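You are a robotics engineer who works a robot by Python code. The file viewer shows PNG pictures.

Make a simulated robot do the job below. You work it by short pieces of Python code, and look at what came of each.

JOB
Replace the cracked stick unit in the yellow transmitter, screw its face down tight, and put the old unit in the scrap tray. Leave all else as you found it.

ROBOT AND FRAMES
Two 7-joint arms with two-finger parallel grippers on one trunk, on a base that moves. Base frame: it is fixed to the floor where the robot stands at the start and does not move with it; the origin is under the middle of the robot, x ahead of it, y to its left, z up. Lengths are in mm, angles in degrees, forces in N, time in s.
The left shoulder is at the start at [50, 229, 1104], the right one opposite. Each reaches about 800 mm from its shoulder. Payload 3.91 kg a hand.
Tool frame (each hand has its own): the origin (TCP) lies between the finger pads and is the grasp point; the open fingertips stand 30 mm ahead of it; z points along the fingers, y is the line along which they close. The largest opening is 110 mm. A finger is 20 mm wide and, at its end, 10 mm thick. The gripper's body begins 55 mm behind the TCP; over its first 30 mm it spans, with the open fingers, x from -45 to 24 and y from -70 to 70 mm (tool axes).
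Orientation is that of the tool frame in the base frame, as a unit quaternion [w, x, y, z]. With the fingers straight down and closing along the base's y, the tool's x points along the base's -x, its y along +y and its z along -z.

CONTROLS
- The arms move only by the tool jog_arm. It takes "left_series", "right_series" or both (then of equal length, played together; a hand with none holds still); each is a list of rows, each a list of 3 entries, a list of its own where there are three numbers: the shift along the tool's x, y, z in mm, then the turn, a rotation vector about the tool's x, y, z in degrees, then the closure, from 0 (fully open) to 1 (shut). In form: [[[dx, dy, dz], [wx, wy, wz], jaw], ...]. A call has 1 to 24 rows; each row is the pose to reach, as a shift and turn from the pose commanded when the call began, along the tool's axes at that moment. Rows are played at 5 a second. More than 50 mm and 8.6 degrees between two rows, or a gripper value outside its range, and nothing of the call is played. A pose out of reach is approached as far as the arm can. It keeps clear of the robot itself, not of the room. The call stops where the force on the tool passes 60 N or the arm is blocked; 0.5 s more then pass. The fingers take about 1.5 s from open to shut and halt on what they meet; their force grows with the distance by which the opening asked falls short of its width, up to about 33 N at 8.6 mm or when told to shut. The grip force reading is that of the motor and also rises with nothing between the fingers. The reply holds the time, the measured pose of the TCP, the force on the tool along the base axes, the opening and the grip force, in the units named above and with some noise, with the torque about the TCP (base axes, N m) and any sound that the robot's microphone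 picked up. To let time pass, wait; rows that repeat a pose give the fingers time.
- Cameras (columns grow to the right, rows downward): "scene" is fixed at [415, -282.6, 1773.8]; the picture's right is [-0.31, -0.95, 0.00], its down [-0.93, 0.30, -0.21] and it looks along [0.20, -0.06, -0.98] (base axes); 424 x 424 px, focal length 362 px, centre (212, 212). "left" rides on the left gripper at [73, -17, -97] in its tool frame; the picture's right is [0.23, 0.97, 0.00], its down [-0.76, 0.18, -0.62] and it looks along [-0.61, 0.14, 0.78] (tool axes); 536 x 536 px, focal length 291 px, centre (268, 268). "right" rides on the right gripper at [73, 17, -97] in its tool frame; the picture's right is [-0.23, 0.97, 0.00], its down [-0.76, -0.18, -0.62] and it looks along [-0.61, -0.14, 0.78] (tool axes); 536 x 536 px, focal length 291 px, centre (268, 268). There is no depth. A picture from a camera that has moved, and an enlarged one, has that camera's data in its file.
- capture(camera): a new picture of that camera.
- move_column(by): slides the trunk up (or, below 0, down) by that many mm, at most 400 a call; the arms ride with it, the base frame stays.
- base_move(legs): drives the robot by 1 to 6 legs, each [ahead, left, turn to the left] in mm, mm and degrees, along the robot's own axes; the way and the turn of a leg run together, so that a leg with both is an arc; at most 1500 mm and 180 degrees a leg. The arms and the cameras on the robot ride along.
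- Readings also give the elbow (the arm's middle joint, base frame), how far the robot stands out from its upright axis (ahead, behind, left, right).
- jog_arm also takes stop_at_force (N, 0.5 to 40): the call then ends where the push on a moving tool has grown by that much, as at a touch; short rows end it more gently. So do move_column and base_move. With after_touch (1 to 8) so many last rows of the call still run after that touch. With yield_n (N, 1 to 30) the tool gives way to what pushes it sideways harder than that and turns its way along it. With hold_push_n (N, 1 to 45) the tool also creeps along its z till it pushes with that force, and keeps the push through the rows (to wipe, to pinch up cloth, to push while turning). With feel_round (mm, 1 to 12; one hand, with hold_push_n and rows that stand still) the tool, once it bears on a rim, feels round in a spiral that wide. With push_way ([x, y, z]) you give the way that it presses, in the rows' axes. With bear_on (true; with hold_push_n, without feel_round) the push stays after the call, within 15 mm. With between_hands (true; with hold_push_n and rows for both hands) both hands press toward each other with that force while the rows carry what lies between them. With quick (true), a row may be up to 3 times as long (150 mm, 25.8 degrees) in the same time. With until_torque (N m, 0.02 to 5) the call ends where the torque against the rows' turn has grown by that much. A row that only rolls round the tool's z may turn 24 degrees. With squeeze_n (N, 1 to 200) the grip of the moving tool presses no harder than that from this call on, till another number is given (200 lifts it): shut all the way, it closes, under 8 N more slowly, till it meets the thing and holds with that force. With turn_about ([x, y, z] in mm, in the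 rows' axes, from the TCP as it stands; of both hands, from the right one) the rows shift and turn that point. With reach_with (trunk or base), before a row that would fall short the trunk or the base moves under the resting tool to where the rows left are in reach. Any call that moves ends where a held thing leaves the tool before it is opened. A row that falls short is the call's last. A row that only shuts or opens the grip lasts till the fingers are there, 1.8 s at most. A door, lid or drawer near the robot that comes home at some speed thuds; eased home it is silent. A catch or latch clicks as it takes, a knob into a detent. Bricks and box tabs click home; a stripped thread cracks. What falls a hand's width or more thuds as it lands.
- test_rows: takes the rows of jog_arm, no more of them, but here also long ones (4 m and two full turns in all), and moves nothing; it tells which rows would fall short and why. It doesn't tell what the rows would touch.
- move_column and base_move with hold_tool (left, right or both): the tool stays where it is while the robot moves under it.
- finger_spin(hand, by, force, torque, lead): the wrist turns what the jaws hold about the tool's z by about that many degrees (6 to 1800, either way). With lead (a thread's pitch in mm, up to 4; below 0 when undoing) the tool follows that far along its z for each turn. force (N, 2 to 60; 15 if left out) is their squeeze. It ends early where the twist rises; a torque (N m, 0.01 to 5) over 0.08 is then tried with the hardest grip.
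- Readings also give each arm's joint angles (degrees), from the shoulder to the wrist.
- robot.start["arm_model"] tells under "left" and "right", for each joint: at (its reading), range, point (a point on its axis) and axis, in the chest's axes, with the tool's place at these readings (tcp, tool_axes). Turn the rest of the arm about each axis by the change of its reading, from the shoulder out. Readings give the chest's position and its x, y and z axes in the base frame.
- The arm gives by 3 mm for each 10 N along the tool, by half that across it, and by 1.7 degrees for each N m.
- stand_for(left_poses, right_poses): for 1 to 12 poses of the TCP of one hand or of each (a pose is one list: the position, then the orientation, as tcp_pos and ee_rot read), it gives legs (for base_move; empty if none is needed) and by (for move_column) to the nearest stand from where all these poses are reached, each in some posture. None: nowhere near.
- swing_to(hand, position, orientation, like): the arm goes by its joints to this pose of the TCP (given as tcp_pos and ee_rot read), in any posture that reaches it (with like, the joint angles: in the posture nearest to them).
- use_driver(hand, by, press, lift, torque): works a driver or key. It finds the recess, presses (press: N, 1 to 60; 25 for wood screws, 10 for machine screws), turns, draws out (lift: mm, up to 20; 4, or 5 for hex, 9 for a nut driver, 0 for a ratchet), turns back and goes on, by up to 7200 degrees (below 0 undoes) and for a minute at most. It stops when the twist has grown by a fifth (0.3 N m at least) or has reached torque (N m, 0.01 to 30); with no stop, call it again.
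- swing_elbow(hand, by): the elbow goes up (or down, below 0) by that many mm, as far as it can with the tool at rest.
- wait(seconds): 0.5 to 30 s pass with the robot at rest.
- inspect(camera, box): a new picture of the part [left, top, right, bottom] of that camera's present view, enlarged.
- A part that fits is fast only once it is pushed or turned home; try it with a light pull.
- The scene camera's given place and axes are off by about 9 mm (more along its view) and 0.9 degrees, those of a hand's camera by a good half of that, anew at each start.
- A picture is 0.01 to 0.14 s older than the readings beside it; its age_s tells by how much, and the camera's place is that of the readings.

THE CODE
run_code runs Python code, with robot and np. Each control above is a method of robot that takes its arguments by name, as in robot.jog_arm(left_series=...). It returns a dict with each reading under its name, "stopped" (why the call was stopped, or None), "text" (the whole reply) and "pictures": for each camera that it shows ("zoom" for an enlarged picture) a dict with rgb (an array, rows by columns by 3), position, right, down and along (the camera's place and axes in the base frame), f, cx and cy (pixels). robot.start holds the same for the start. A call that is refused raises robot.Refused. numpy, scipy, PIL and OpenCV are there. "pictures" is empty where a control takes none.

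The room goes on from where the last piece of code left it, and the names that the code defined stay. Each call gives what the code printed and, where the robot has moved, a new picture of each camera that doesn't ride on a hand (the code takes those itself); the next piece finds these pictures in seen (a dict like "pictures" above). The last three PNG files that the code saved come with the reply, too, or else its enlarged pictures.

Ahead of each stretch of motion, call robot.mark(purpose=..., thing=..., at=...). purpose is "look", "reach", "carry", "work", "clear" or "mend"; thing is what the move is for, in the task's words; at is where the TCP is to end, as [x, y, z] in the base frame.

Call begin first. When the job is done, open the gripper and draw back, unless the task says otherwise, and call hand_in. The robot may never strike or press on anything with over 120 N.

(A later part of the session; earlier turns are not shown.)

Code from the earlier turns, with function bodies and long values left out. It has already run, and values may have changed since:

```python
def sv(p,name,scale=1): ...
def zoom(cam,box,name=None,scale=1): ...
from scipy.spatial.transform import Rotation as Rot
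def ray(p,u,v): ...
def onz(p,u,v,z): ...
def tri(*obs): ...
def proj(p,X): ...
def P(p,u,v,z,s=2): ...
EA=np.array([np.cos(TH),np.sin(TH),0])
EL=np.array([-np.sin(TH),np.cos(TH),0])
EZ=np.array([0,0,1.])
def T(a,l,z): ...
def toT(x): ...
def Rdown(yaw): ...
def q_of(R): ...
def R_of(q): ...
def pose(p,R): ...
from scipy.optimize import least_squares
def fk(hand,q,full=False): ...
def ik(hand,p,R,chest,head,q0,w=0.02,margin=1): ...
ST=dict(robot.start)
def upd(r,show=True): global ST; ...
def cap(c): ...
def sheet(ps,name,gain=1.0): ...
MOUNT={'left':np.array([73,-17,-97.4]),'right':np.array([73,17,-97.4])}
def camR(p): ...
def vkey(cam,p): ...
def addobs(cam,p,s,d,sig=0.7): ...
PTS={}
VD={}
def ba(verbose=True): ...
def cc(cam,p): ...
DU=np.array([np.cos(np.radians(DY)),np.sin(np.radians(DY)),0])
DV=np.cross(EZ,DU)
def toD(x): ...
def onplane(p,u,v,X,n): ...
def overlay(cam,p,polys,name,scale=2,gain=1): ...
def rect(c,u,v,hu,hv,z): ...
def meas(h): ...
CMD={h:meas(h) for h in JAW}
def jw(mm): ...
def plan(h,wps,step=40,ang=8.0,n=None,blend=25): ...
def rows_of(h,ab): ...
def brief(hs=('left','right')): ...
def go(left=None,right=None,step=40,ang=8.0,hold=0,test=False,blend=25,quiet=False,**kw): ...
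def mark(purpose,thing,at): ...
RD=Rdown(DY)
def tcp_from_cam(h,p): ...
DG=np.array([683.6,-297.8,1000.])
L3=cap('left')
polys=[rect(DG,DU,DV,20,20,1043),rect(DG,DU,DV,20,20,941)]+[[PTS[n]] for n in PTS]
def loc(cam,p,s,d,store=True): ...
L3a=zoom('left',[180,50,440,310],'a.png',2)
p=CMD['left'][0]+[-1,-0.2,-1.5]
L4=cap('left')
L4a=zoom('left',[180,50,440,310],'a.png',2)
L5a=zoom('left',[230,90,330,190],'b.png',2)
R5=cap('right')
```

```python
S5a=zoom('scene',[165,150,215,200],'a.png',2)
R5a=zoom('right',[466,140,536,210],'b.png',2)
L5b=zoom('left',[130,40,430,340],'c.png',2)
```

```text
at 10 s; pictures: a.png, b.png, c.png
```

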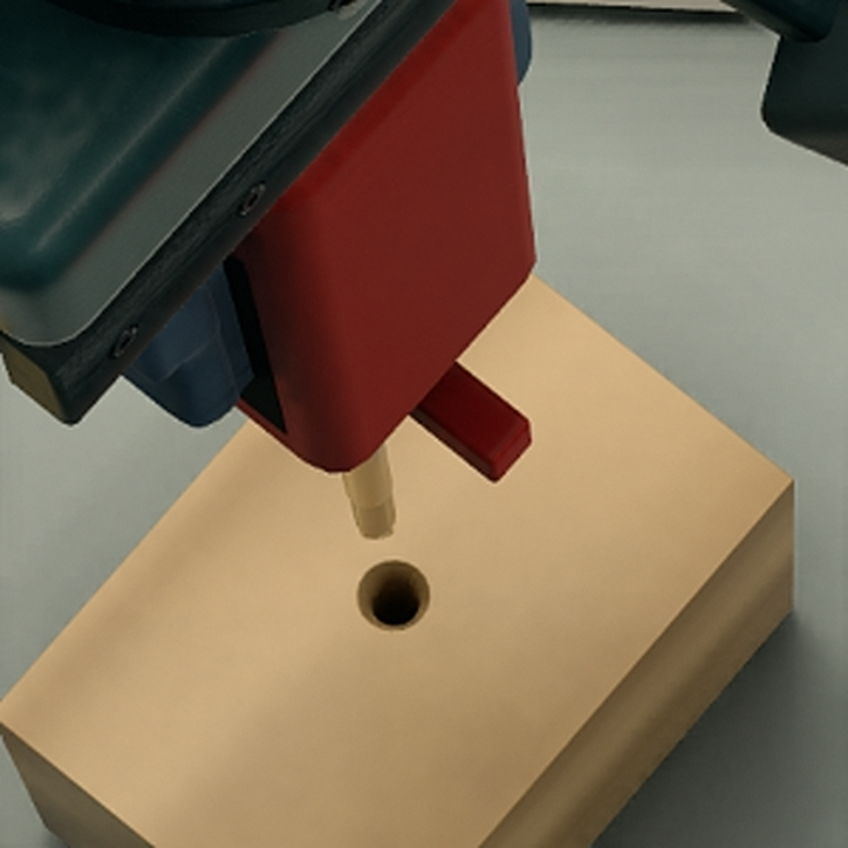

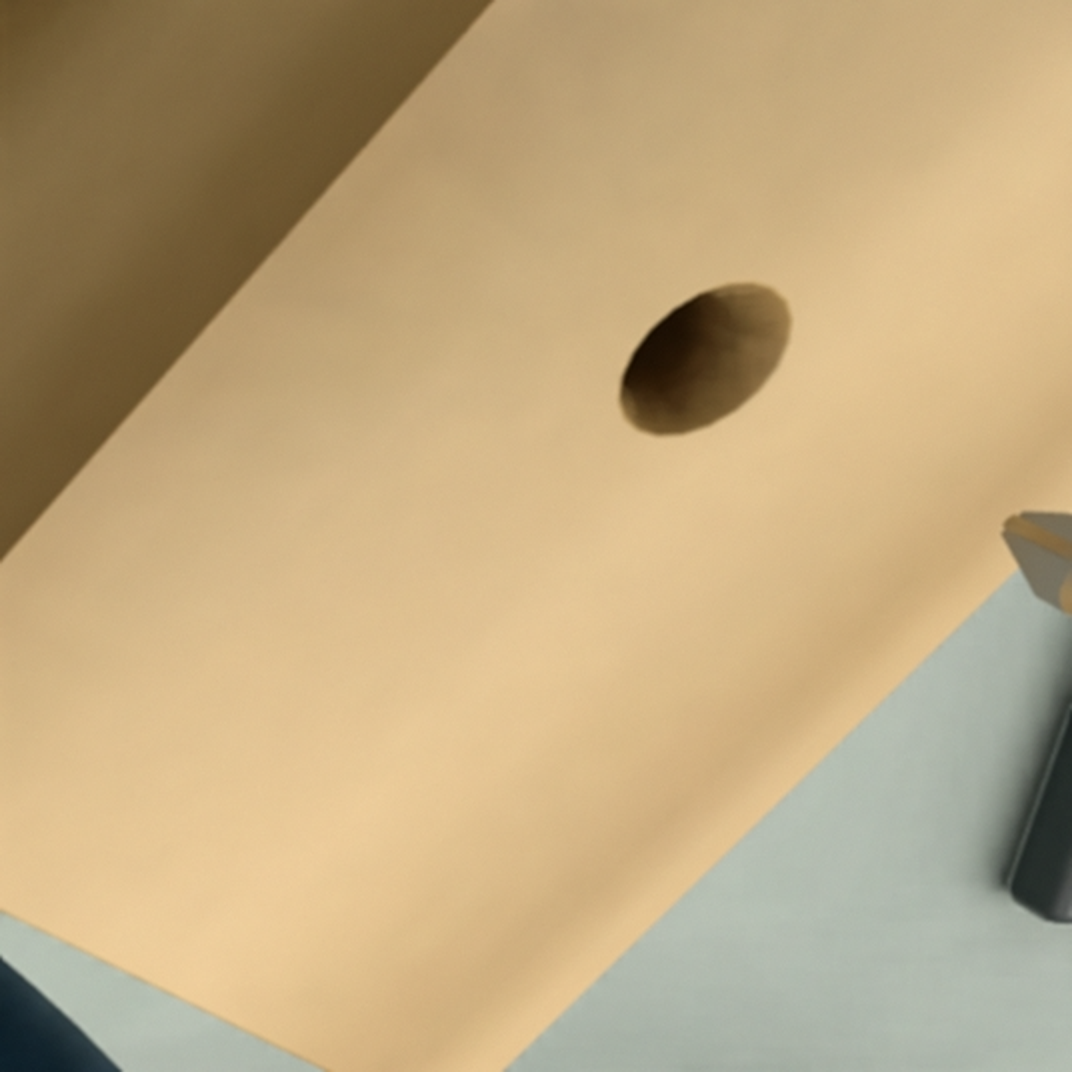

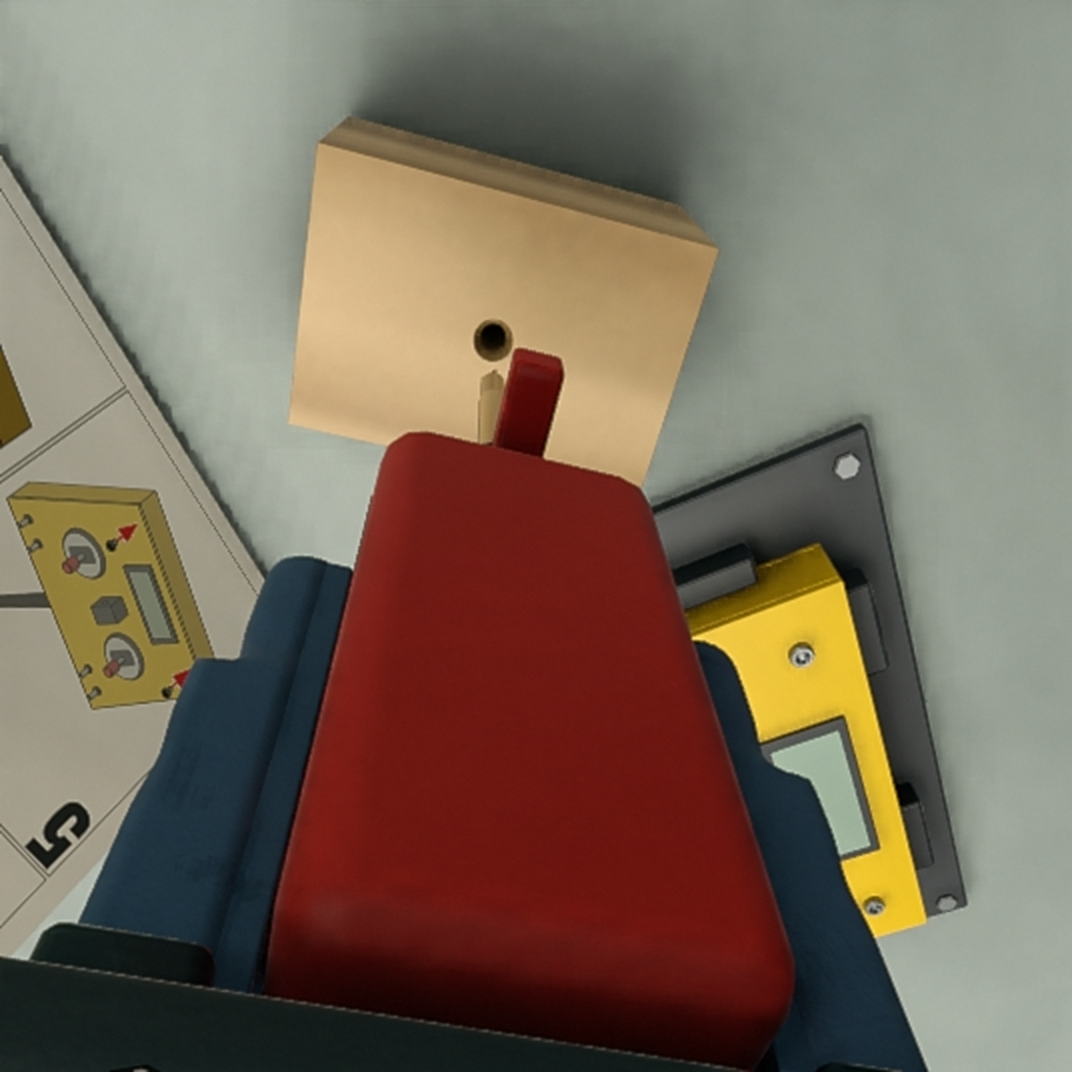

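```python
addobs('left',L4a,2,dict(wtE=(80,199),wtS=(724,362),wbE=(148,141),wbS=(640,268),wtN=(50,616),bNR=(878,638),fNR=(873,807),sR=(812,909)))
addobs('left',L5b,2,dict(wtE=(319,143),wtS=(718,249),wbE=(350,116),wbS=(682,205),wtN=(289,423),bNR=(847,466),fNR=(843,581),sR=(803,657),sL=(876,909),bNL=(947,904),fNL=(926,923)))
addobs('left',L5a,2,dict(hole=(408,485),tip5=(413,577)),1.5)
addobs('right',R5a,2,dict(hole=(706,359),tip5=(1011,524)),1.5)
addobs('right',R5,1.6,dict(wtN=(791,341),wbS=(785,145),wbE=(684,274)),.7)
addobs('scene',S5a,2,dict(hole=(394,595)),1)
ba()
for n in ('hole','tip5','sL','sR','fNL','fNR','fFR','fFL','kL','kR','wbS','wtS'): print(n,PTS[n],toT(PTS[n]))
def true_tcp(h,p):
    t,R=tcp_from_cam(h,p);return t+VD.get(vkey(h,p),0),R
t,R=true_tcp('left',L5a);TIP=R.inv().apply(PTS['tip5']-t);print('tip',TIP,t)
print(proj(cc('scene',S5a),PTS['tip5'])*2)
x,e=tri((cc('left',L5a),550/2,562/2),(cc('scene',S5a),510/2,440/2));print('bar',R.inv().apply(x-t),e)
print('grip true',true_tcp('left',L4a)[0])
```

```text
{'scene': array([-10.96,  -3.87,  -5.09,  -0.15,   0.23,   0.01]), 'left': array([-0.35,  0.06, -0.09, -0.16, -0.01, -0.03]), 'right': array([ 4.03,  2.2 ,  8.61, -0.23, -0.54,  0.12])} [ 9.74 55.97 29.94]
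[('left', array([0.56, 0.74, 0.07])), ('left', array([-0.64, -0.45,  0.01])), ('right', array([ 0.21, -0.8 , -0.8 ])), ('left', array([-0.28, -0.96, -0.36])), ('left', array([-0.43,  0.76,  0.5 ])), ('left', array([-1.56, -0.01, -0.33])), ('left', array([ 1.01,  0.18, -0.02])), ('right', array([0.8 , 0.34, 0.98]))]
rms 0.5577538447813253 finger 0.4422424115715107
big left wbS [2.44 1.59]
hole [ 684.49 -297.75  890.19] [745.42 -39.18 890.19]
tip5 [ 683.97 -298.08  922.29] [745.05 -39.67 922.29]
sL [731.47 -12.45 866.09] [689.51 244.5  866.09]
sR [ 683.56 -139.44  866.06] [689.1  108.78 866.06]
fNL [720.92  14.71 862.01] [670.11 266.25 862.01]
fNR [ 657.43 -153.2   862.05] [669.45  86.74 862.05]
fFR [ 797.54 -205.09  861.96] [818.86  87.2  861.96]
fFL [860.57 -37.27 862.01] [819.12 266.47 862.01]
kL [786.72 -56.32 892.32] [756.62 222.76 892.32]
kR [ 754.28 -142.23  892.3 ] [756.32 130.93 892.3 ]
wbS [ 627.34 -272.97  820.34] [683.21 -35.99 820.34]
wtS [ 627.24 -272.4   889.72] [682.91 -35.48 889.72]
tip [ -0.56   0.05 172.95] [ 684.67 -297.79 1095.24]
[381.85 535.96]
bar [30.23 -0.1  67.82] [0.05, 0.05]
grip true [ 684.21 -298.46 1000.06]
at 10 s; pictures: none, as the robot has not moved
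```

```python
def RT(yaw,pitch=0): return Rdown(yaw-20.5)*Rot.from_euler('y',pitch,degrees=True)
LY=62
RL=RT(LY);PL=PTS['sR'].copy();PL[2]=1095
RR=RT(LY-180,70);zr_=RR.apply([0,0,1]);hd=T(np.cos(np.radians(LY)),np.sin(np.radians(LY)),0)
barend=PL+RL.apply([31.5,0,70])
PR=barend-hd*25-EZ*3-zr_*30
A=go(left=[(PL,RL,1)],right=[(PR,RR,1)],test=True,ang=7.5)
CH=np.array(ST['chest position'])
def simik(h,ab):
    q=np.array(ST[h+'_joint angles'])
    for i,(p,R,j) in enumerate(ab):
        q,e,el=ik(h,p,R,np.array(ST['chest position']),-20.5,q)
        if i%3==2 or i==len(ab)-1: print(h,i,q.round(),round(e,1),toT(el).round())
simik('right',A['right'])
for (pl,Rl,_),(pr,Rr,_) in zip(A['left'],A['right']): print(round(np.linalg.norm(pl+Rl.apply(MOUNT['left'])-pr-Rr.apply(MOUNT['right']))),end=' ')
```

```text
18 rows: right hand would fall short: row 17, 18 (row 17: joint 4 at its end (1 is at the shoulder); short by 19.0 mm and 7.0 degrees; the last pose is in reach with the trunk moved by 50.0 mm; with reach_with the robot looks for a place from which the rows are in reach)
right 2 [  70.   79.  -45.  122.  -66.  108. -114.] 0.0 [ 447. -458. 1171.]
right 5 [ 66.  78. -47. 124. -60.  93. -96.] 0.0 [ 450. -457. 1164.]
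right 8 [ 61.  79. -50. 129. -58.  75. -80.] 0.0 [ 445. -458. 1158.]
right 11 [ 55.  78. -54. 135. -64.  53. -61.] 0.0 [ 445. -457. 1148.]
right 14 [ 50.  73. -59. 142. -90.  33. -26.] 0.0 [ 462. -448. 1122.]
right 17 [  23.   51.  -44.  143. -130.   39.    8.] 13.4 [ 467. -390. 1001.]
214 201 188 176 165 154 145 136 127 120 113 108 103 100 98 96 96 98
at 10 s; pictures: scene
```

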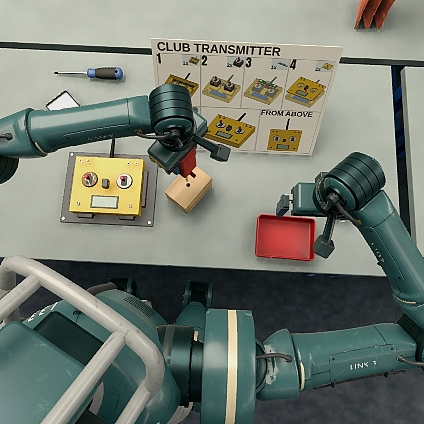

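```python
RL=RT(0);RR=RT(-90,85);zr_=RR.apply([0,0,1])
barc=PL+RL.apply([0,0,70])
PR=barc-EZ*3-zr_*19
A=go(left=[(PL,RL,1)],right=[(PR-EL*70,RR,jw(84))],test=True,ang=7.5)
simik('right',A['right']);simik('left',A['left'])
for (pl,Rl,_),(pr,Rr,_) in zip(A['left'],A['right']): print(Rl.inv().apply(pr+Rr.apply(MOUNT['right'])-pl).round(),end=' ')
```

```text
16 rows: every row is in reach
right 2 [  74.   75.  -52.  118.  -64.  110. -117.] 0.0 [ 466. -453. 1170.]
right 5 [  70.   71.  -55.  114.  -55.   98. -103.] 0.0 [ 486. -444. 1153.]
right 8 [ 63.  68. -57. 114. -48.  82. -93.] 0.0 [ 494. -438. 1133.]
right 11 [ 54.  65. -59. 115. -43.  63. -86.] 0.0 [ 498. -430. 1106.]
right 14 [ 45.  59. -61. 118. -38.  42. -83.] 0.0 [ 502. -414. 1067.]
right 15 [ 41.  56. -61. 118. -37.  35. -83.] 0.0 [ 503. -405. 1050.]
left 2 [104.   0. -88.  81. -77.  94. -55.] 0.0 [ 673.  281. 1257.]
left 5 [103.   6. -87.  89. -77.  95. -63.] 0.0 [ 674.  311. 1255.]
left 8 [103.  11. -86.  96. -77.  95. -71.] 0.0 [ 673.  340. 1252.]
left 11 [102.  16. -85. 102. -77.  96. -80.] 0.0 [ 668.  368. 1249.]
left 14 [101.  21. -83. 108. -76.  97. -89.] 0.0 [ 662.  396. 1244.]
left 15 [101.  23. -83. 110. -76.  97. -92.] 0.0 [ 659.  405. 1243.]
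[ 282.  -23. -125.] [ 264.  -45. -124.] [ 245.  -66. -122.] [ 225.  -86. -120.] [ 205. -104. -116.] [ 184. -121. -111.] [ 163. -135. -105.] [ 141. -148.  -99.] [ 120. -160.  -91.] [  98. -169.  -82.] [  77. -176.  -72.] [  56. -181.  -61.] [  36. -183.  -49.] [  17. -184.  -37.] [  -0. -183.  -24.] [ -17. -180.  -10.]
at 10 s; pictures: scene
```

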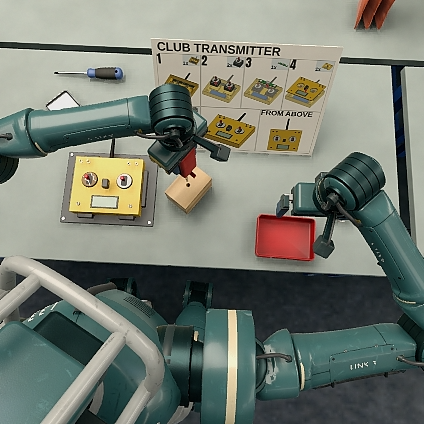

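```python
PR=barc-EZ*3-zr_*21+EA*2
mark('reach',"electric driver's direction bar",PR)
go(left=[(PL,RL,1)],right=[(PR-EL*70,RR,jw(84))],ang=7.5,quiet=True)
R6=cap('right');R6a=zoom('right',[130,100,400,370],'a.png',2)
L6=cap('left');L6a=zoom('left',[130,40,430,340],'b.png',2)
brief()
```

```text
left tcp [ 683.5 -139.3 1094.2] T [ 689.    108.89 1094.2 ] yaw -20.1 z [   0.23    0.16 -100.  ] F [0.2, 0.4, -3.0] M [0.02, -0.01, 0.05] gap 41.8 gf 32.4 q [102.  23. -84. 110. -76.  97. -92.]
right tcp [ 654.5 -224.3 1022.3] T [ 691.6    19.12 1022.3 ] yaw -110.5 z [34.93 93.31 -8.58] F [-0.2, 0.2, 0.3] M [0.0, 0.01, -0.01] gap 85.8 gf 0.0 q [ 38.  55. -56. 118. -40.  37. -80.]
t 14.5 stopped None {"left joints allow a turn about the tool's z of": [80.0, -310.0], "right joints allow a turn about the tool's z of": [330.0, -110.0]}
at 15 s; pictures: scene, a.png, b.png
```

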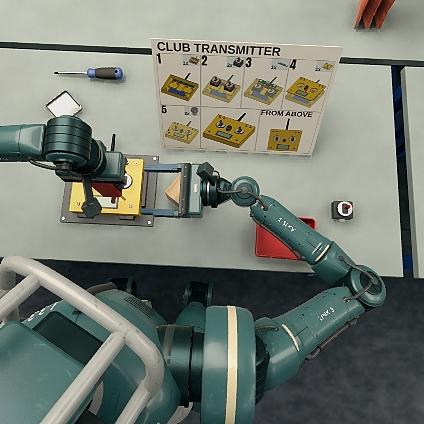

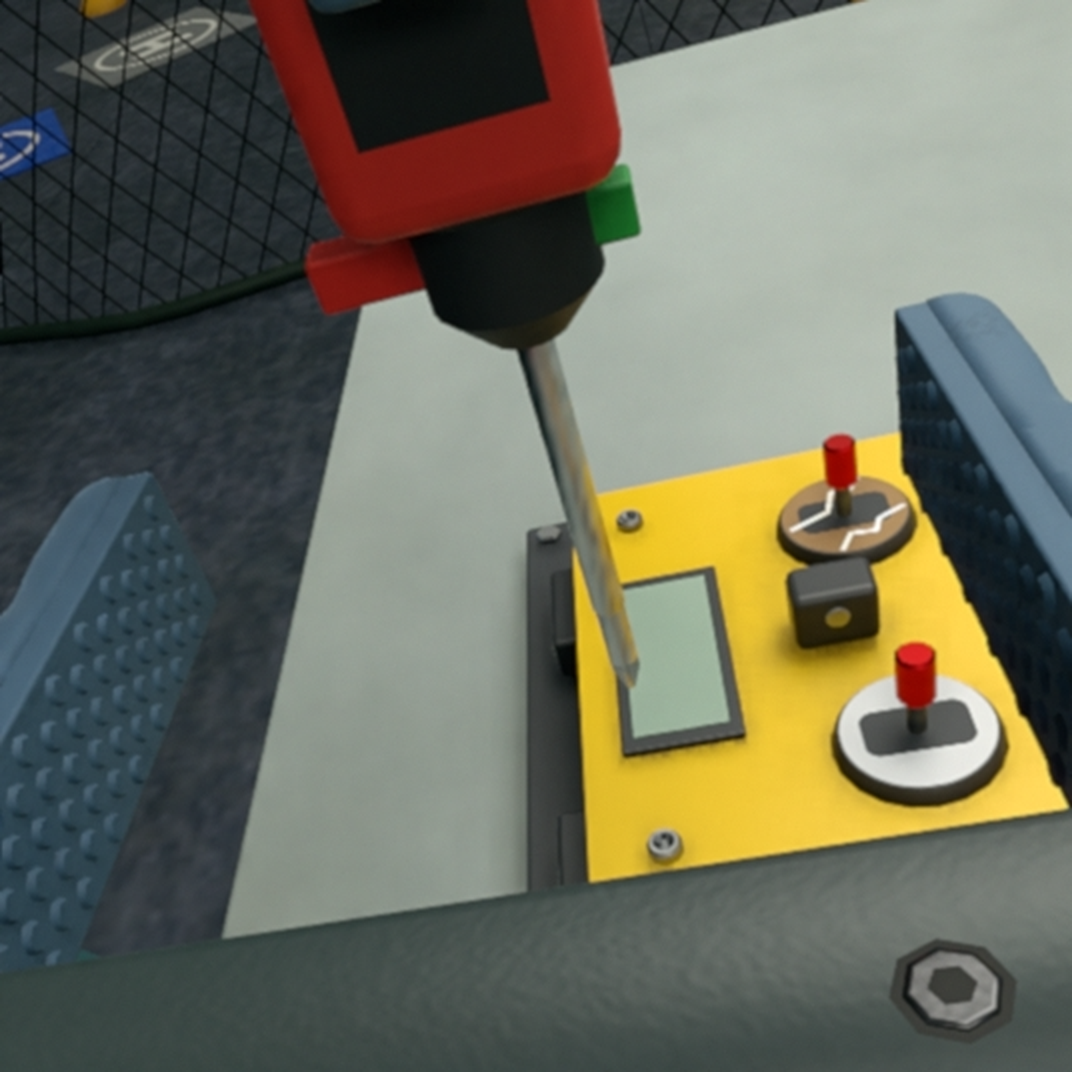

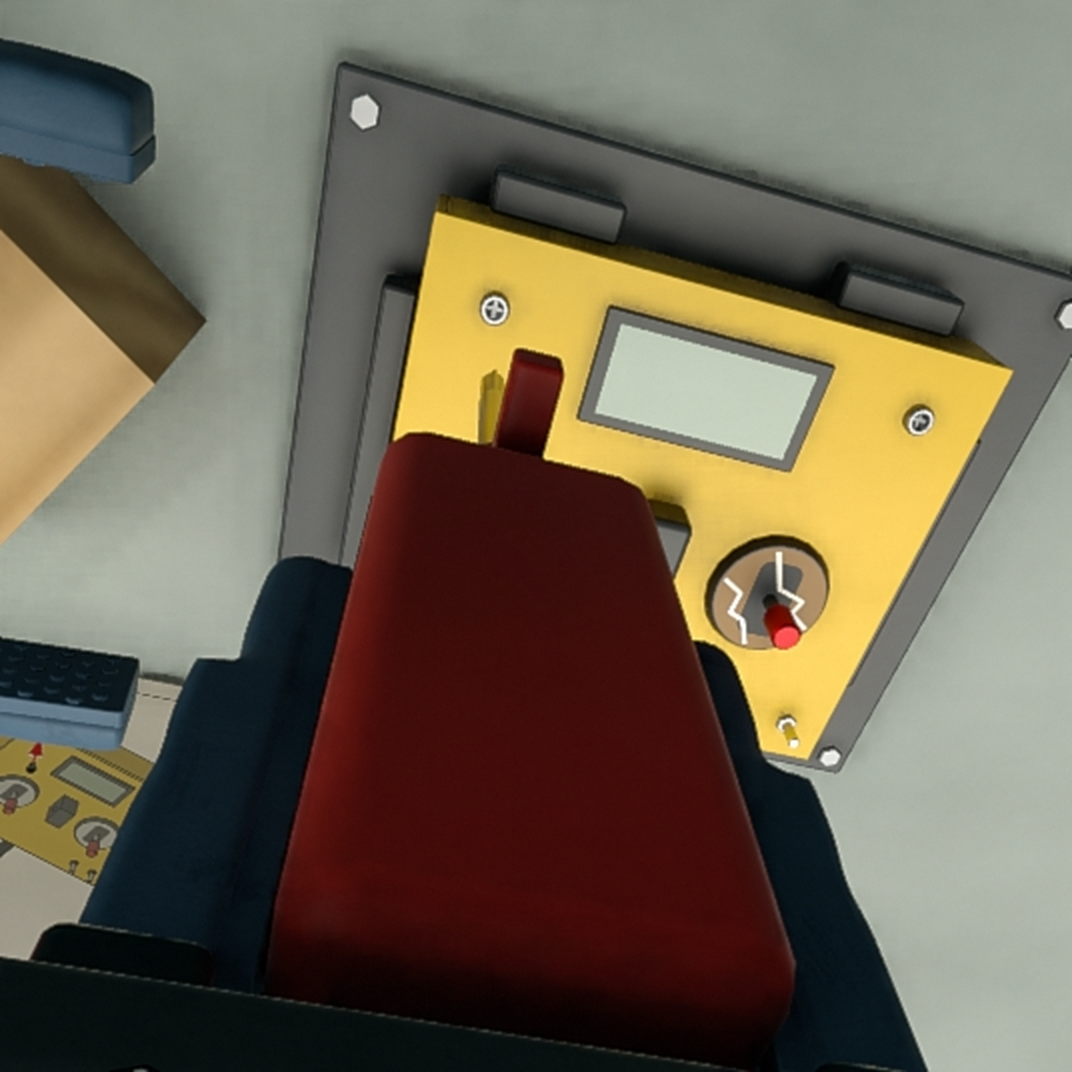

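```python
addobs('left',L6a,2,dict(bNR=(364,112),fNR=(436,211),fNL=(1012,372),fFL=(808,759),bFL=(829,757),sR=(494,310),sL=(921,422),dNR=(609,307),dNL=(834,367),dFL=(790,471),dFR=(578,419),kL=(786,636),wtW=(155,383),wbW=(206,321),tip6=(494.7,371)))
addobs('right',R6a,2,dict(sR=(665,840),sL=(629,516),kL=(839,441),kR=(916,653),dFR=(744,734),dNR=(622,750),dFL=(713,567),bNL=(549,531),tip6=(631,687)),1)
ba()
for n in ('hole','sL','sR','fNL','fNR','fFR','fFL','kL','kR','wbS'): print(n,PTS[n],toT(PTS[n]))
t,R=true_tcp('left',L6a);print('tip',R.inv().apply(PTS['tip6']-t),toT(t),toT(true_tcp('right',R6a)[0]))
q=cc('right',R6a)
for u,v in [(305,258),(329,313),(630,173),(641,234)]: print(R.inv().apply(onplane(q,u/2,v/2,t-EL*3.5,EL)-t))
PR=barc-EZ*3.5-zr_*21-EA*3
go(right=[(PR,RR,jw(84))],step=25)
sv(cap('right'),'a.png',1.6);sv(cap('left'),'b.png',1.6)
```

```text
{'scene': array([-10.78,  -4.87,  -5.03,  -0.24,   0.19,  -0.05]), 'left': array([-0.68,  0.03,  0.3 , -0.14,  0.11, -0.03]), 'right': array([ 3.58,  2.46,  8.96, -0.1 , -0.38,  0.11])} [ 9.71 55.85 29.99]
[('left', array([0.13, 1.1 , 0.06])), ('left', array([-0.9 , -0.29, -0.09])), ('right', array([ 0.23, -1.26, -0.93])), ('left', array([-0.35, -0.62, -0.21])), ('left', array([-0.61,  1.15,  0.59])), ('left', array([-1.72,  0.37, -0.26])), ('left', array([0.98, 0.51, 0.02])), ('right', array([ 0.88, -0.01,  0.78])), ('left', array([-0.1 , -0.54, -0.18])), ('right', array([ 1.07, -0.39,  0.15]))]
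rms 0.5755066098820832 finger 0.38252080455977716
big left wbS [2.73 1.67]
hole [ 684.31 -297.17  889.91] [745.04 -38.7  889.91]
sL [731.   -11.61 865.63] [688.78 245.13 865.63]
sR [ 683.31 -138.69  865.62] [688.61 109.4  865.62]
fNL [720.44  15.51 861.59] [669.38 266.83 861.59]
fNR [ 657.11 -152.17  861.41] [668.79  87.59 861.41]
fFR [ 797.26 -204.33  861.46] [818.33  87.81 861.46]
fFL [860.18 -36.35 861.5 ] [818.43 267.2  861.5 ]
kL [786.02 -55.75 892.54] [755.77 223.05 892.54]
kR [ 753.8  -141.66  892.55] [755.67 131.29 892.55]
wbS [ 627.01 -272.36  820.08] [682.69 -35.53 820.08]
tip [ -1.06   0.37 174.48] [ 689.38  108.57 1094.2 ] [ 692.51   18.52 1022.11]
[29.6  -3.63 65.98]
[29.29 -3.67 75.37]
[-21.38  -3.92  65.36]
[-21.3   -3.97  74.72]
right tcp [ 673.6 -157.  1021.1] T [ 685.92   88.84 1021.1 ] yaw -110.2 z [34.45 93.49 -8.5 ] F [0.1, 0.0, 0.3] M [-0.02, -0.01, -0.03] gap 85.8 gf 0.1 q [ 46.  46. -68. 118. -50.  26. -71.]
t 15.6 stopped None {"right joints allow a turn about the tool's z of": [340.0, -120.0]}
at 16 s; pictures: scene, a.png, b.png
```

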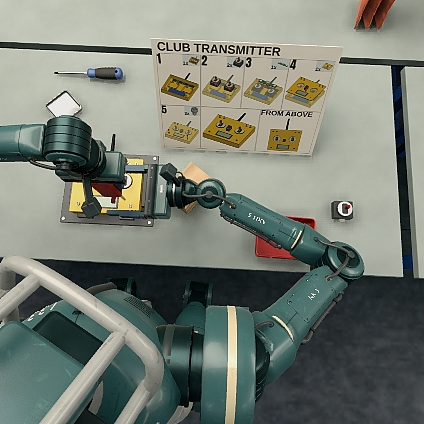

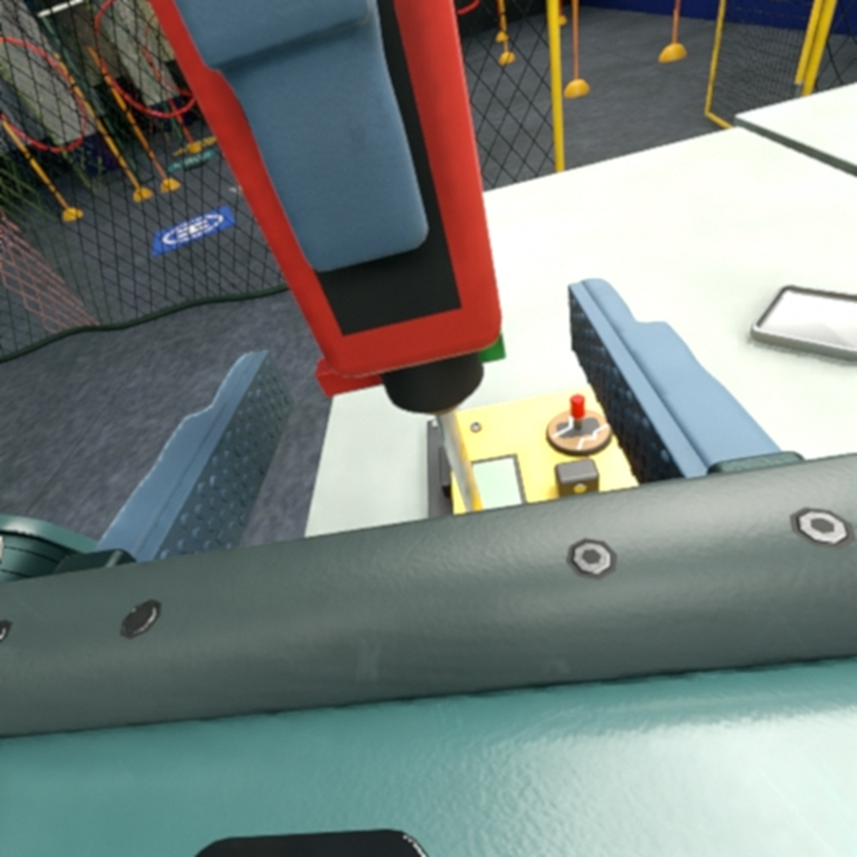

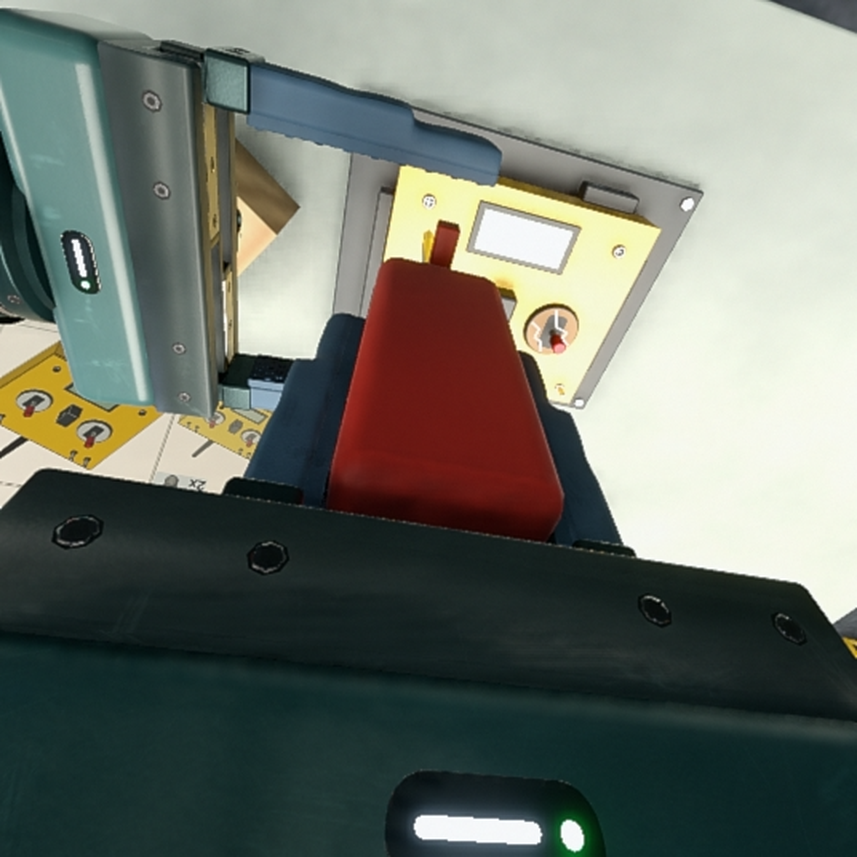

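```python
p=CMD['right'][0]+EA*27
mark('work',"electric driver's direction bar",p)
go(right=[(p,None,None)],step=4,stop_at_force=7)
brief(('left',))
sv(cap('right'),'a.png',1.6);L7a=zoom('left',[230,90,330,190],'b.png',2)
```

```text
right tcp [ 698.3 -166.6 1023.2] T [ 712.42   88.5  1023.2 ] yaw -110.3 z [34.65 93.39 -8.78] F [-3.5, 0.7, -0.5] M [-0.04, -0.03, 0.11] gap 83.5 gf 1.5 q [ 47.  43. -66. 112. -48.  30. -73.]
t 17.3 stopped None {"right joints allow a turn about the tool's z of": [340.0, -110.0], 'heard': 'click'}
left tcp [ 684.3 -138.6 1095.6] T [ 689.5   109.82 1095.6 ] yaw -20.1 z [   0.86    0.25 -100.  ] F [3.7, -1.2, -1.6] M [-0.05, -0.18, -0.02] gap 41.8 gf 33.0 q [102.  23. -84. 110. -76.  97. -92.]
t 17.3 stopped None {"right joints allow a turn about the tool's z of": [340.0, -110.0], 'heard': 'click'}
at 17 s; pictures: scene, a.png, b.png
```

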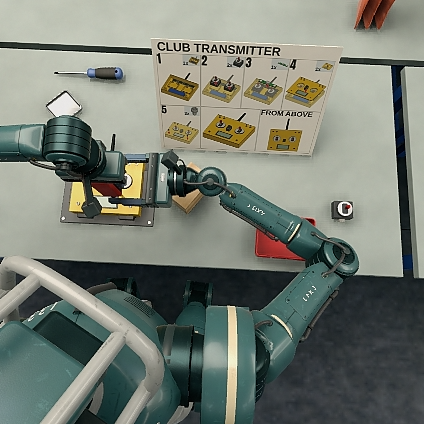

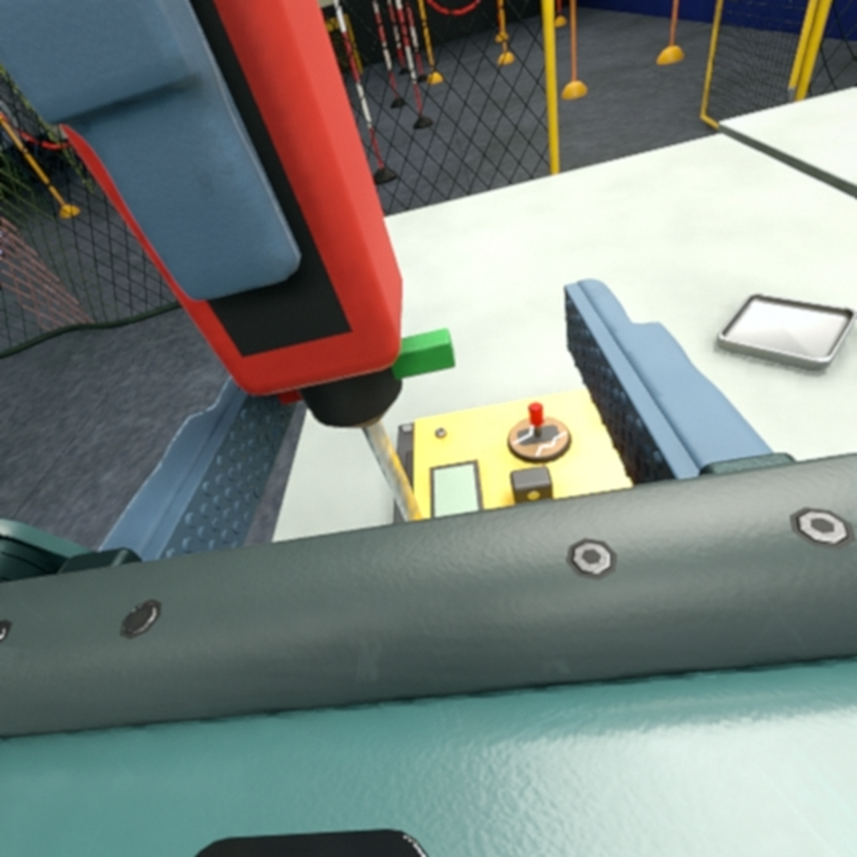

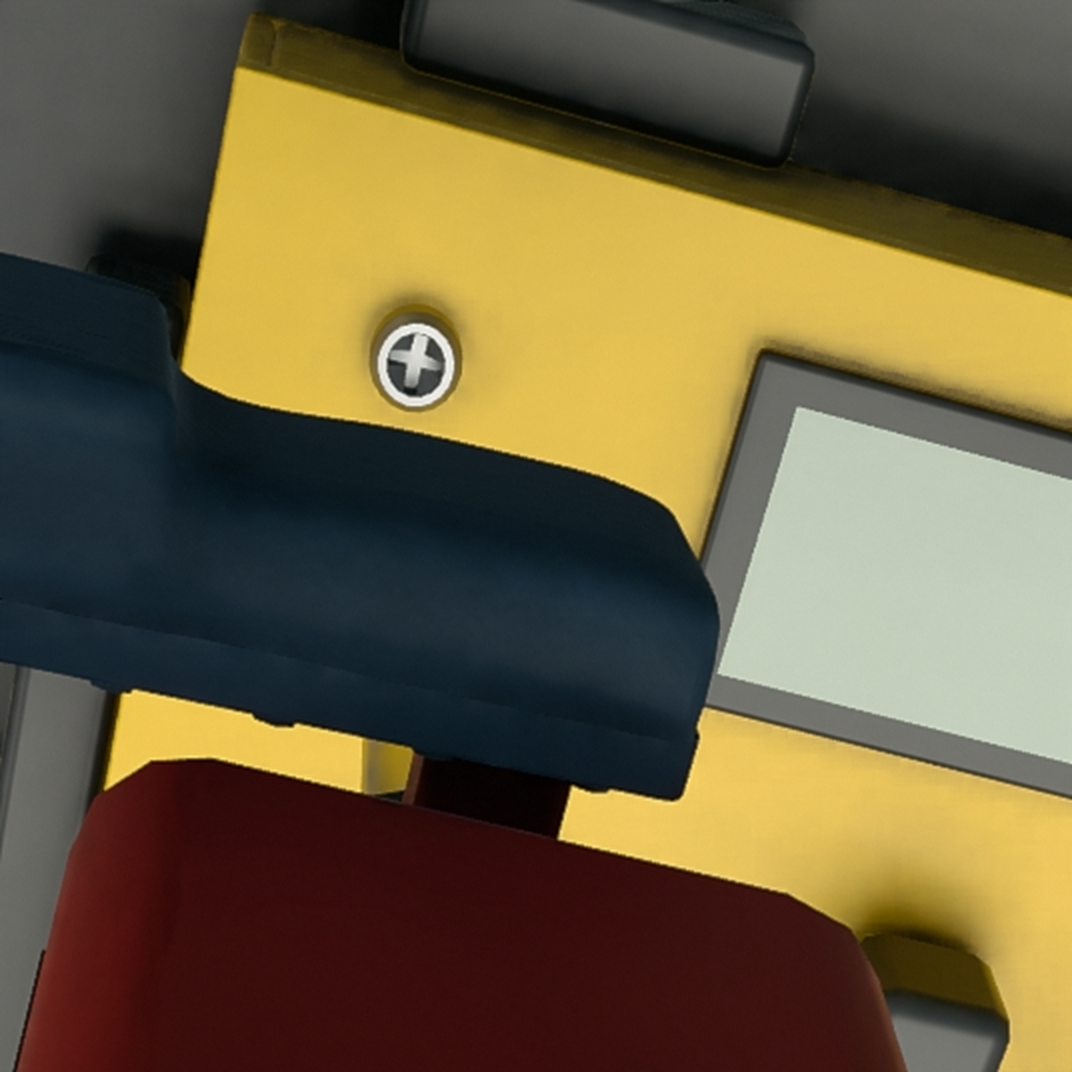

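```python
TIP=np.array([-0.75,0.15,173.6])
mark('clear',"electric driver's direction bar",T(700,0,1020))
go(right=[(CMD['right'][0]-EA*8-EL*5,None,None),(T(700,45,1022),None,None),(T(700,0,1020),RT(-90,70),None)],step=30,blend=5,quiet=True)
tgt=PTS['sR']+EZ*6-RL.apply(TIP)
mark('reach','right face screw',tgt)
go(left=[(tgt,RL,1)],step=16)
def tipview(tag,name):
    t,R=meas('left');x=t+R.apply(TIP)
    a=zoom('left',[224,96,314,186]);r=cap('right');u,v=proj(cc('right',r),x)
    u=int(np.clip(u,45,491));v=int(np.clip(v,45,491));b=zoom('right',[u-45,v-45,u+45,v+45])
    sheet([a,b],name);return a,b
L8,R8=tipview('8','a.png')
```

```text
left tcp [ 681.8 -139.4 1044.9] T [ 687.44  108.2  1044.9 ] yaw -20.7 z [   0.27    0.36 -100.  ] F [-0.6, -0.3, -4.2] M [-0.02, -0.01, 0.01] gap 41.8 gf 32.9 q [ 97.  24. -87. 113. -82.  93. -91.]
t 19.8 stopped None {"left joints allow a turn about the tool's z of": [80.0, -300.0]}
at 20 s; pictures: scene, a.png
```

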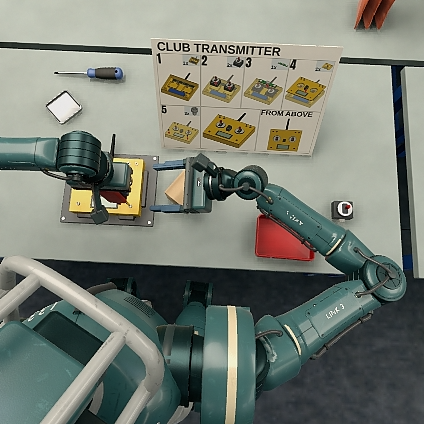

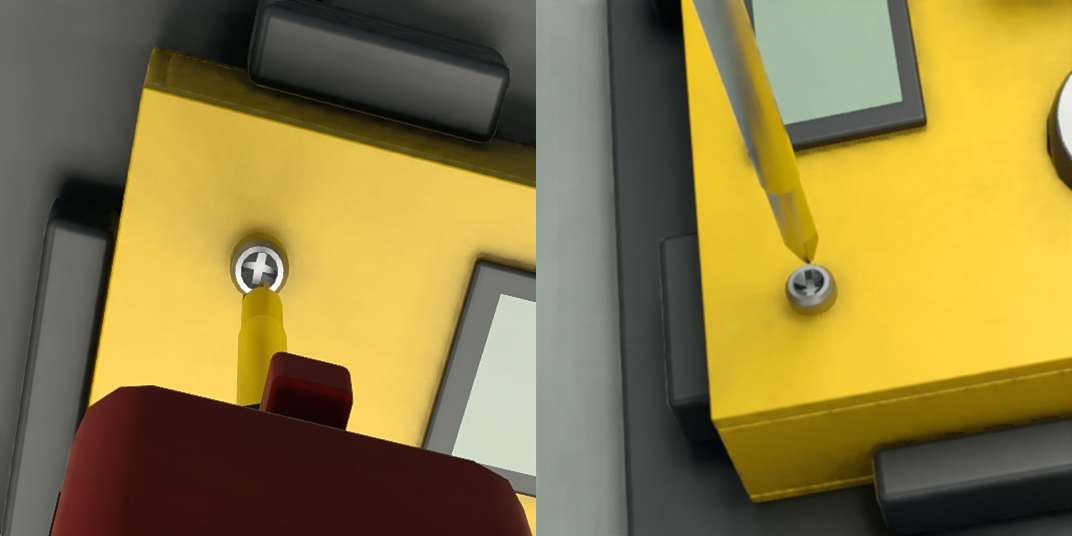

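```python
def rel(a,b,ua,ub,va,vb):
    x1,e1=tri((cc('left',a),*ua),(cc('right',b),ub[0]-536,ub[1]));x2,e2=tri((cc('left',a),*va),(cc('right',b),vb[0]-536,vb[1]))
    print('first',toT(x1),e1,'second',toT(x2),e2,'diff(a,l,z)',toT(x1-x2));return x1-x2
rel(L8,R8,(265,286),(809,262),(259,270),(810,281))
```

```text
first [689.28 110.4  871.4 ] [0.2, 0.2] second [688.48 109.34 867.14] [0.1, 0.1] diff(a,l,z) [0.8  1.06 4.26]
at 20 s; pictures: none, as the robot has not moved
```

```python
mark('work','right face screw',meas('left')[0]-EZ*4)
r=upd(robot.use_driver(hand='left',by=-3600,press=12,lift=0))
CMD['left']=meas('left')
L9,R9=tipview('9','a.png')
```

```text
time_s: 102.8
left_tcp_pos: [683.8, -137.9, 1040.2]
left_ee_rot: [-0.006, 0.179, 0.984, -0.001]
left_force: [-0.1, -0.9, -3.2]
left_ft_torque: [-0.01, 0.0, 0.02]
left_finger_gap: 41.8
left_gripper_force: 32.7
left_joint angles: [95.1, 24.1, -86.5, 112.2, -82.8, 93.1, -91.7]
left_elbow: [766.6, 151.7, 1211.7]
right_tcp_pos: [656.5, -245.1, 1021.4]
right_ee_rot: [-0.326, 0.672, 0.47, 0.47]
right_force: [0.7, -0.7, -0.1]
right_ft_torque: [-0.01, -0.02, 0.03]
right_finger_gap: 83.0
right_gripper_force: 0.1
right_joint angles: [53.5, 60.0, -66.4, 119.5, -53.4, 39.8, -62.2]
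right_elbow: [338.4, -570.7, 1086.5]
trunk travel left (down, up): [-404.0, 99.0]
robot x, y, heading: [333.5, -42.5, -20.3]
stands out: [433.0, 295.0, 392.0, 556.0]
chest position: [328.5, -45.9, 1184.2]
chest axes: [[0.9369, -0.3497, -0.0002], [0.3497, 0.9369, 0.0], [0.0002, 0.0, 1.0]]
turned: 0.0
stopped: it comes no further out
at 103 s; pictures: scene, a.png
```

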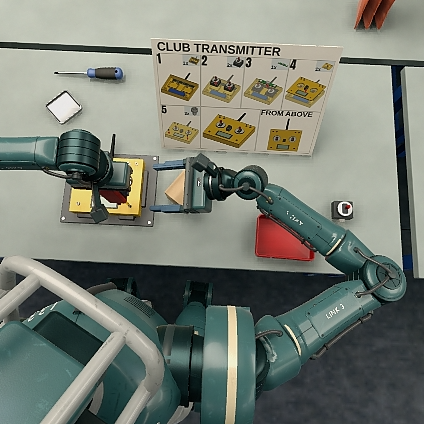

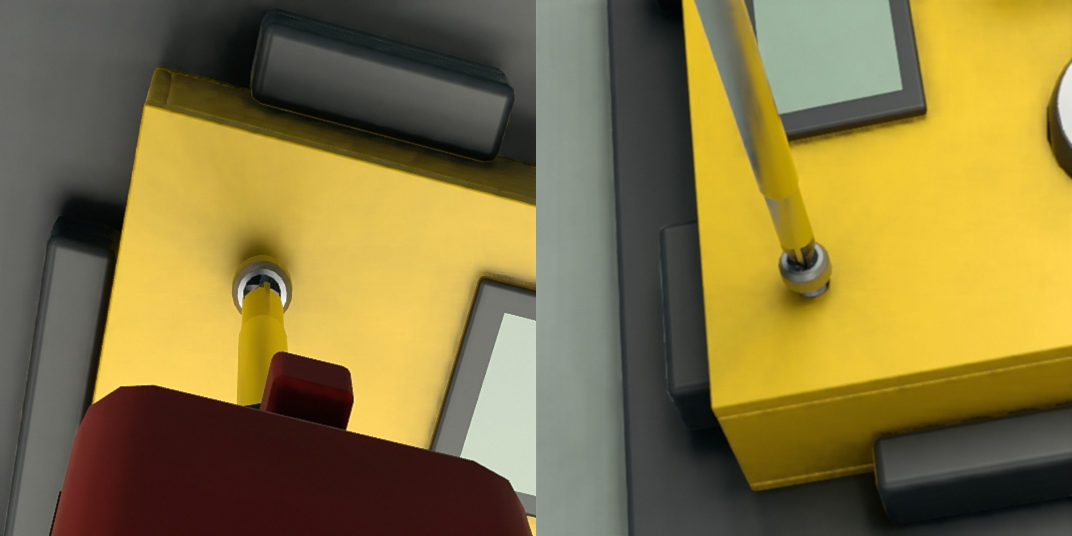

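```python
rel(L9,R9,(262,289),(805,261),(146,104),(714,406))
P_SR=meas('left')
p=CMD['left'][0]+EZ*7
mark('clear','right face screw',p)
go(left=[(p,None,1)],step=2)
L10,R10=tipview('10','a.png')
```

```text
first [688.04 109.83 869.2 ] [0.09, 0.09] second [668.84  88.27 862.36] [0.25, 0.25] diff(a,l,z) [19.2  21.56  6.83]
left tcp [ 684.6 -138.2 1047.9] T [ 689.64  110.3  1047.9 ] yaw -20.6 z [ -1.22   0.02 -99.99] F [0.3, -0.4, -2.6] M [0.0, -0.01, 0.0] gap 41.8 gf 32.6 q [ 96.  24. -86. 112. -82.  94. -92.]
t 104.1 stopped None {"left joints allow a turn about the tool's z of": [80.0, -310.0]}
at 104 s; pictures: scene, a.png
```

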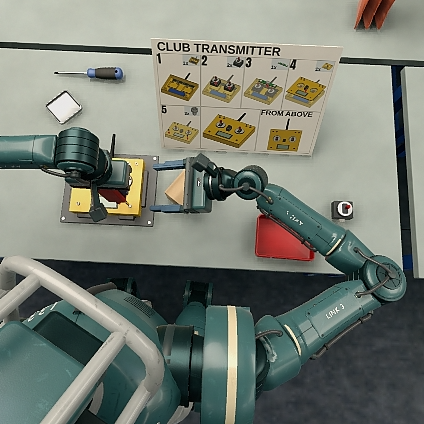

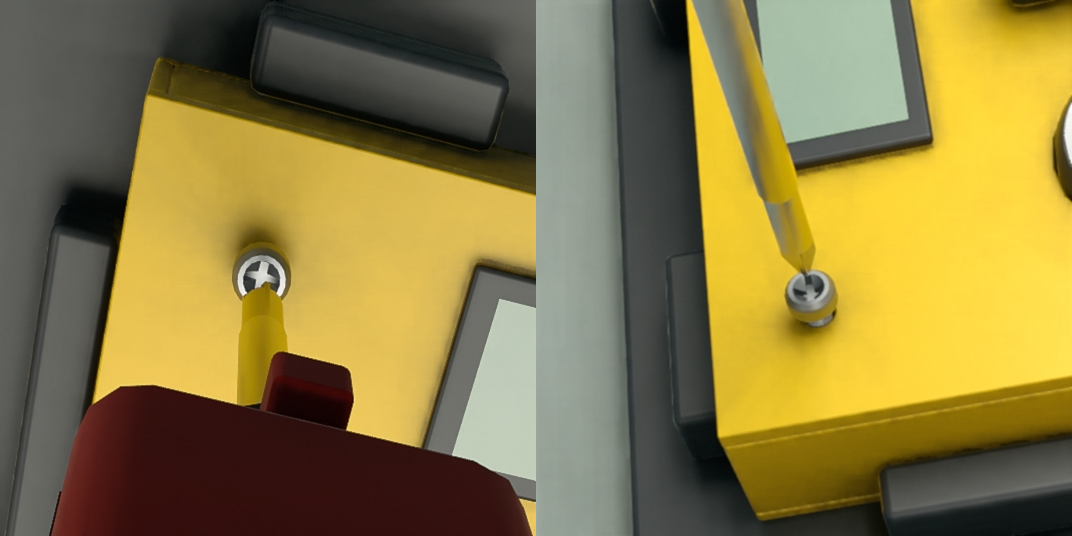

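```python
tgt=PTS['sL']+EZ*6.5-RL.apply(TIP)
mark('reach','left face screw',tgt)
c=CMD['left'][0]
go(left=[(c+EZ*14+EL*8,None,1),(tgt+EZ*12-EL*8,RL,1),(tgt,RL,1)],step=22,blend=8)
L11,R11=tipview('11','a.png')
```

```text
left tcp [ 729.4  -11.3 1045.6] T [ 687.17  244.86 1045.6 ] yaw -20.7 z [  -0.36    0.27 -100.  ] F [0.4, -0.2, -3.4] M [0.0, 0.03, 0.02] gap 41.8 gf 33.1 q [  94.   50.  -84.  124.  -83.   97. -106.]
t 105.8 stopped None {"left joints allow a turn about the tool's z of": [60.0, -280.0]}
at 106 s; pictures: scene, a.png
```

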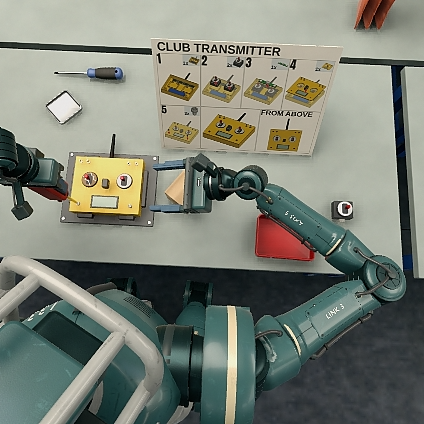

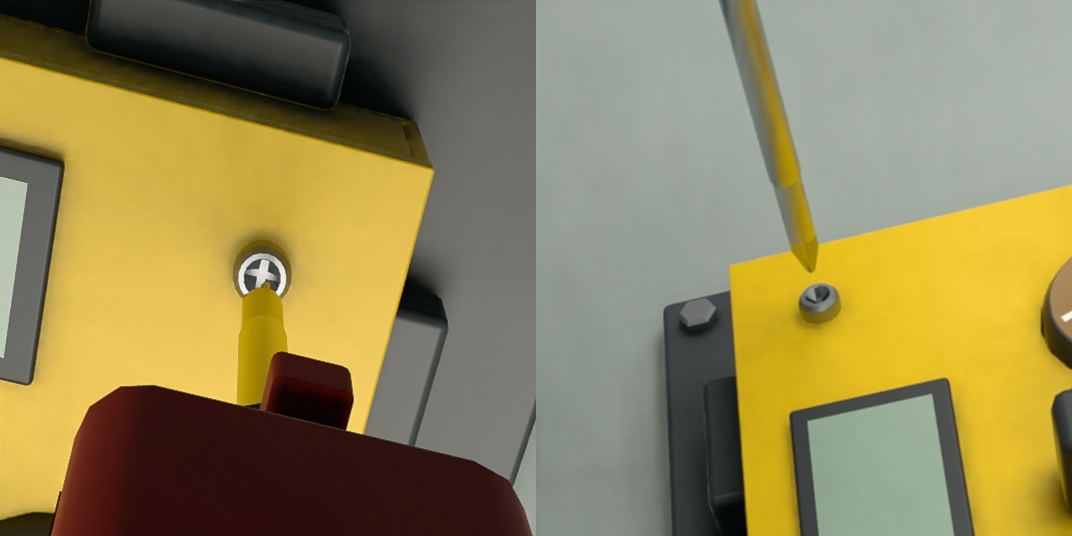

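```python
d=rel(L11,R11,(265,286),(812,271),(262,276),(819,294))
assert np.linalg.norm(d[:2])<1.8
mark('work','left face screw',meas('left')[0]-EZ*5)
r=upd(robot.use_driver(hand='left',by=-3600,press=12,lift=7),False);brief(('left',))
CMD['left']=meas('left');P_SL=meas('left')
L12,R12=tipview('12','a.png')
```

```text
first [688.32 245.89 871.66] [0.06, 0.06] second [688.56 245.51 865.77] [0.04, 0.04] diff(a,l,z) [-0.24  0.38  5.89]
left tcp [ 730.8  -10.7 1040.6] T [ 688.27  245.91 1040.6 ] yaw -20.7 z [  -0.86   -0.25 -100.  ] F [0.3, -0.2, -2.8] M [0.04, -0.01, -0.03] gap 41.8 gf 33.3 q [  91.   50.  -82.  123.  -84.   97. -106.]
t 187.5 stopped it comes no further out {'turned': 0.0}
at 188 s; pictures: scene, a.png
```

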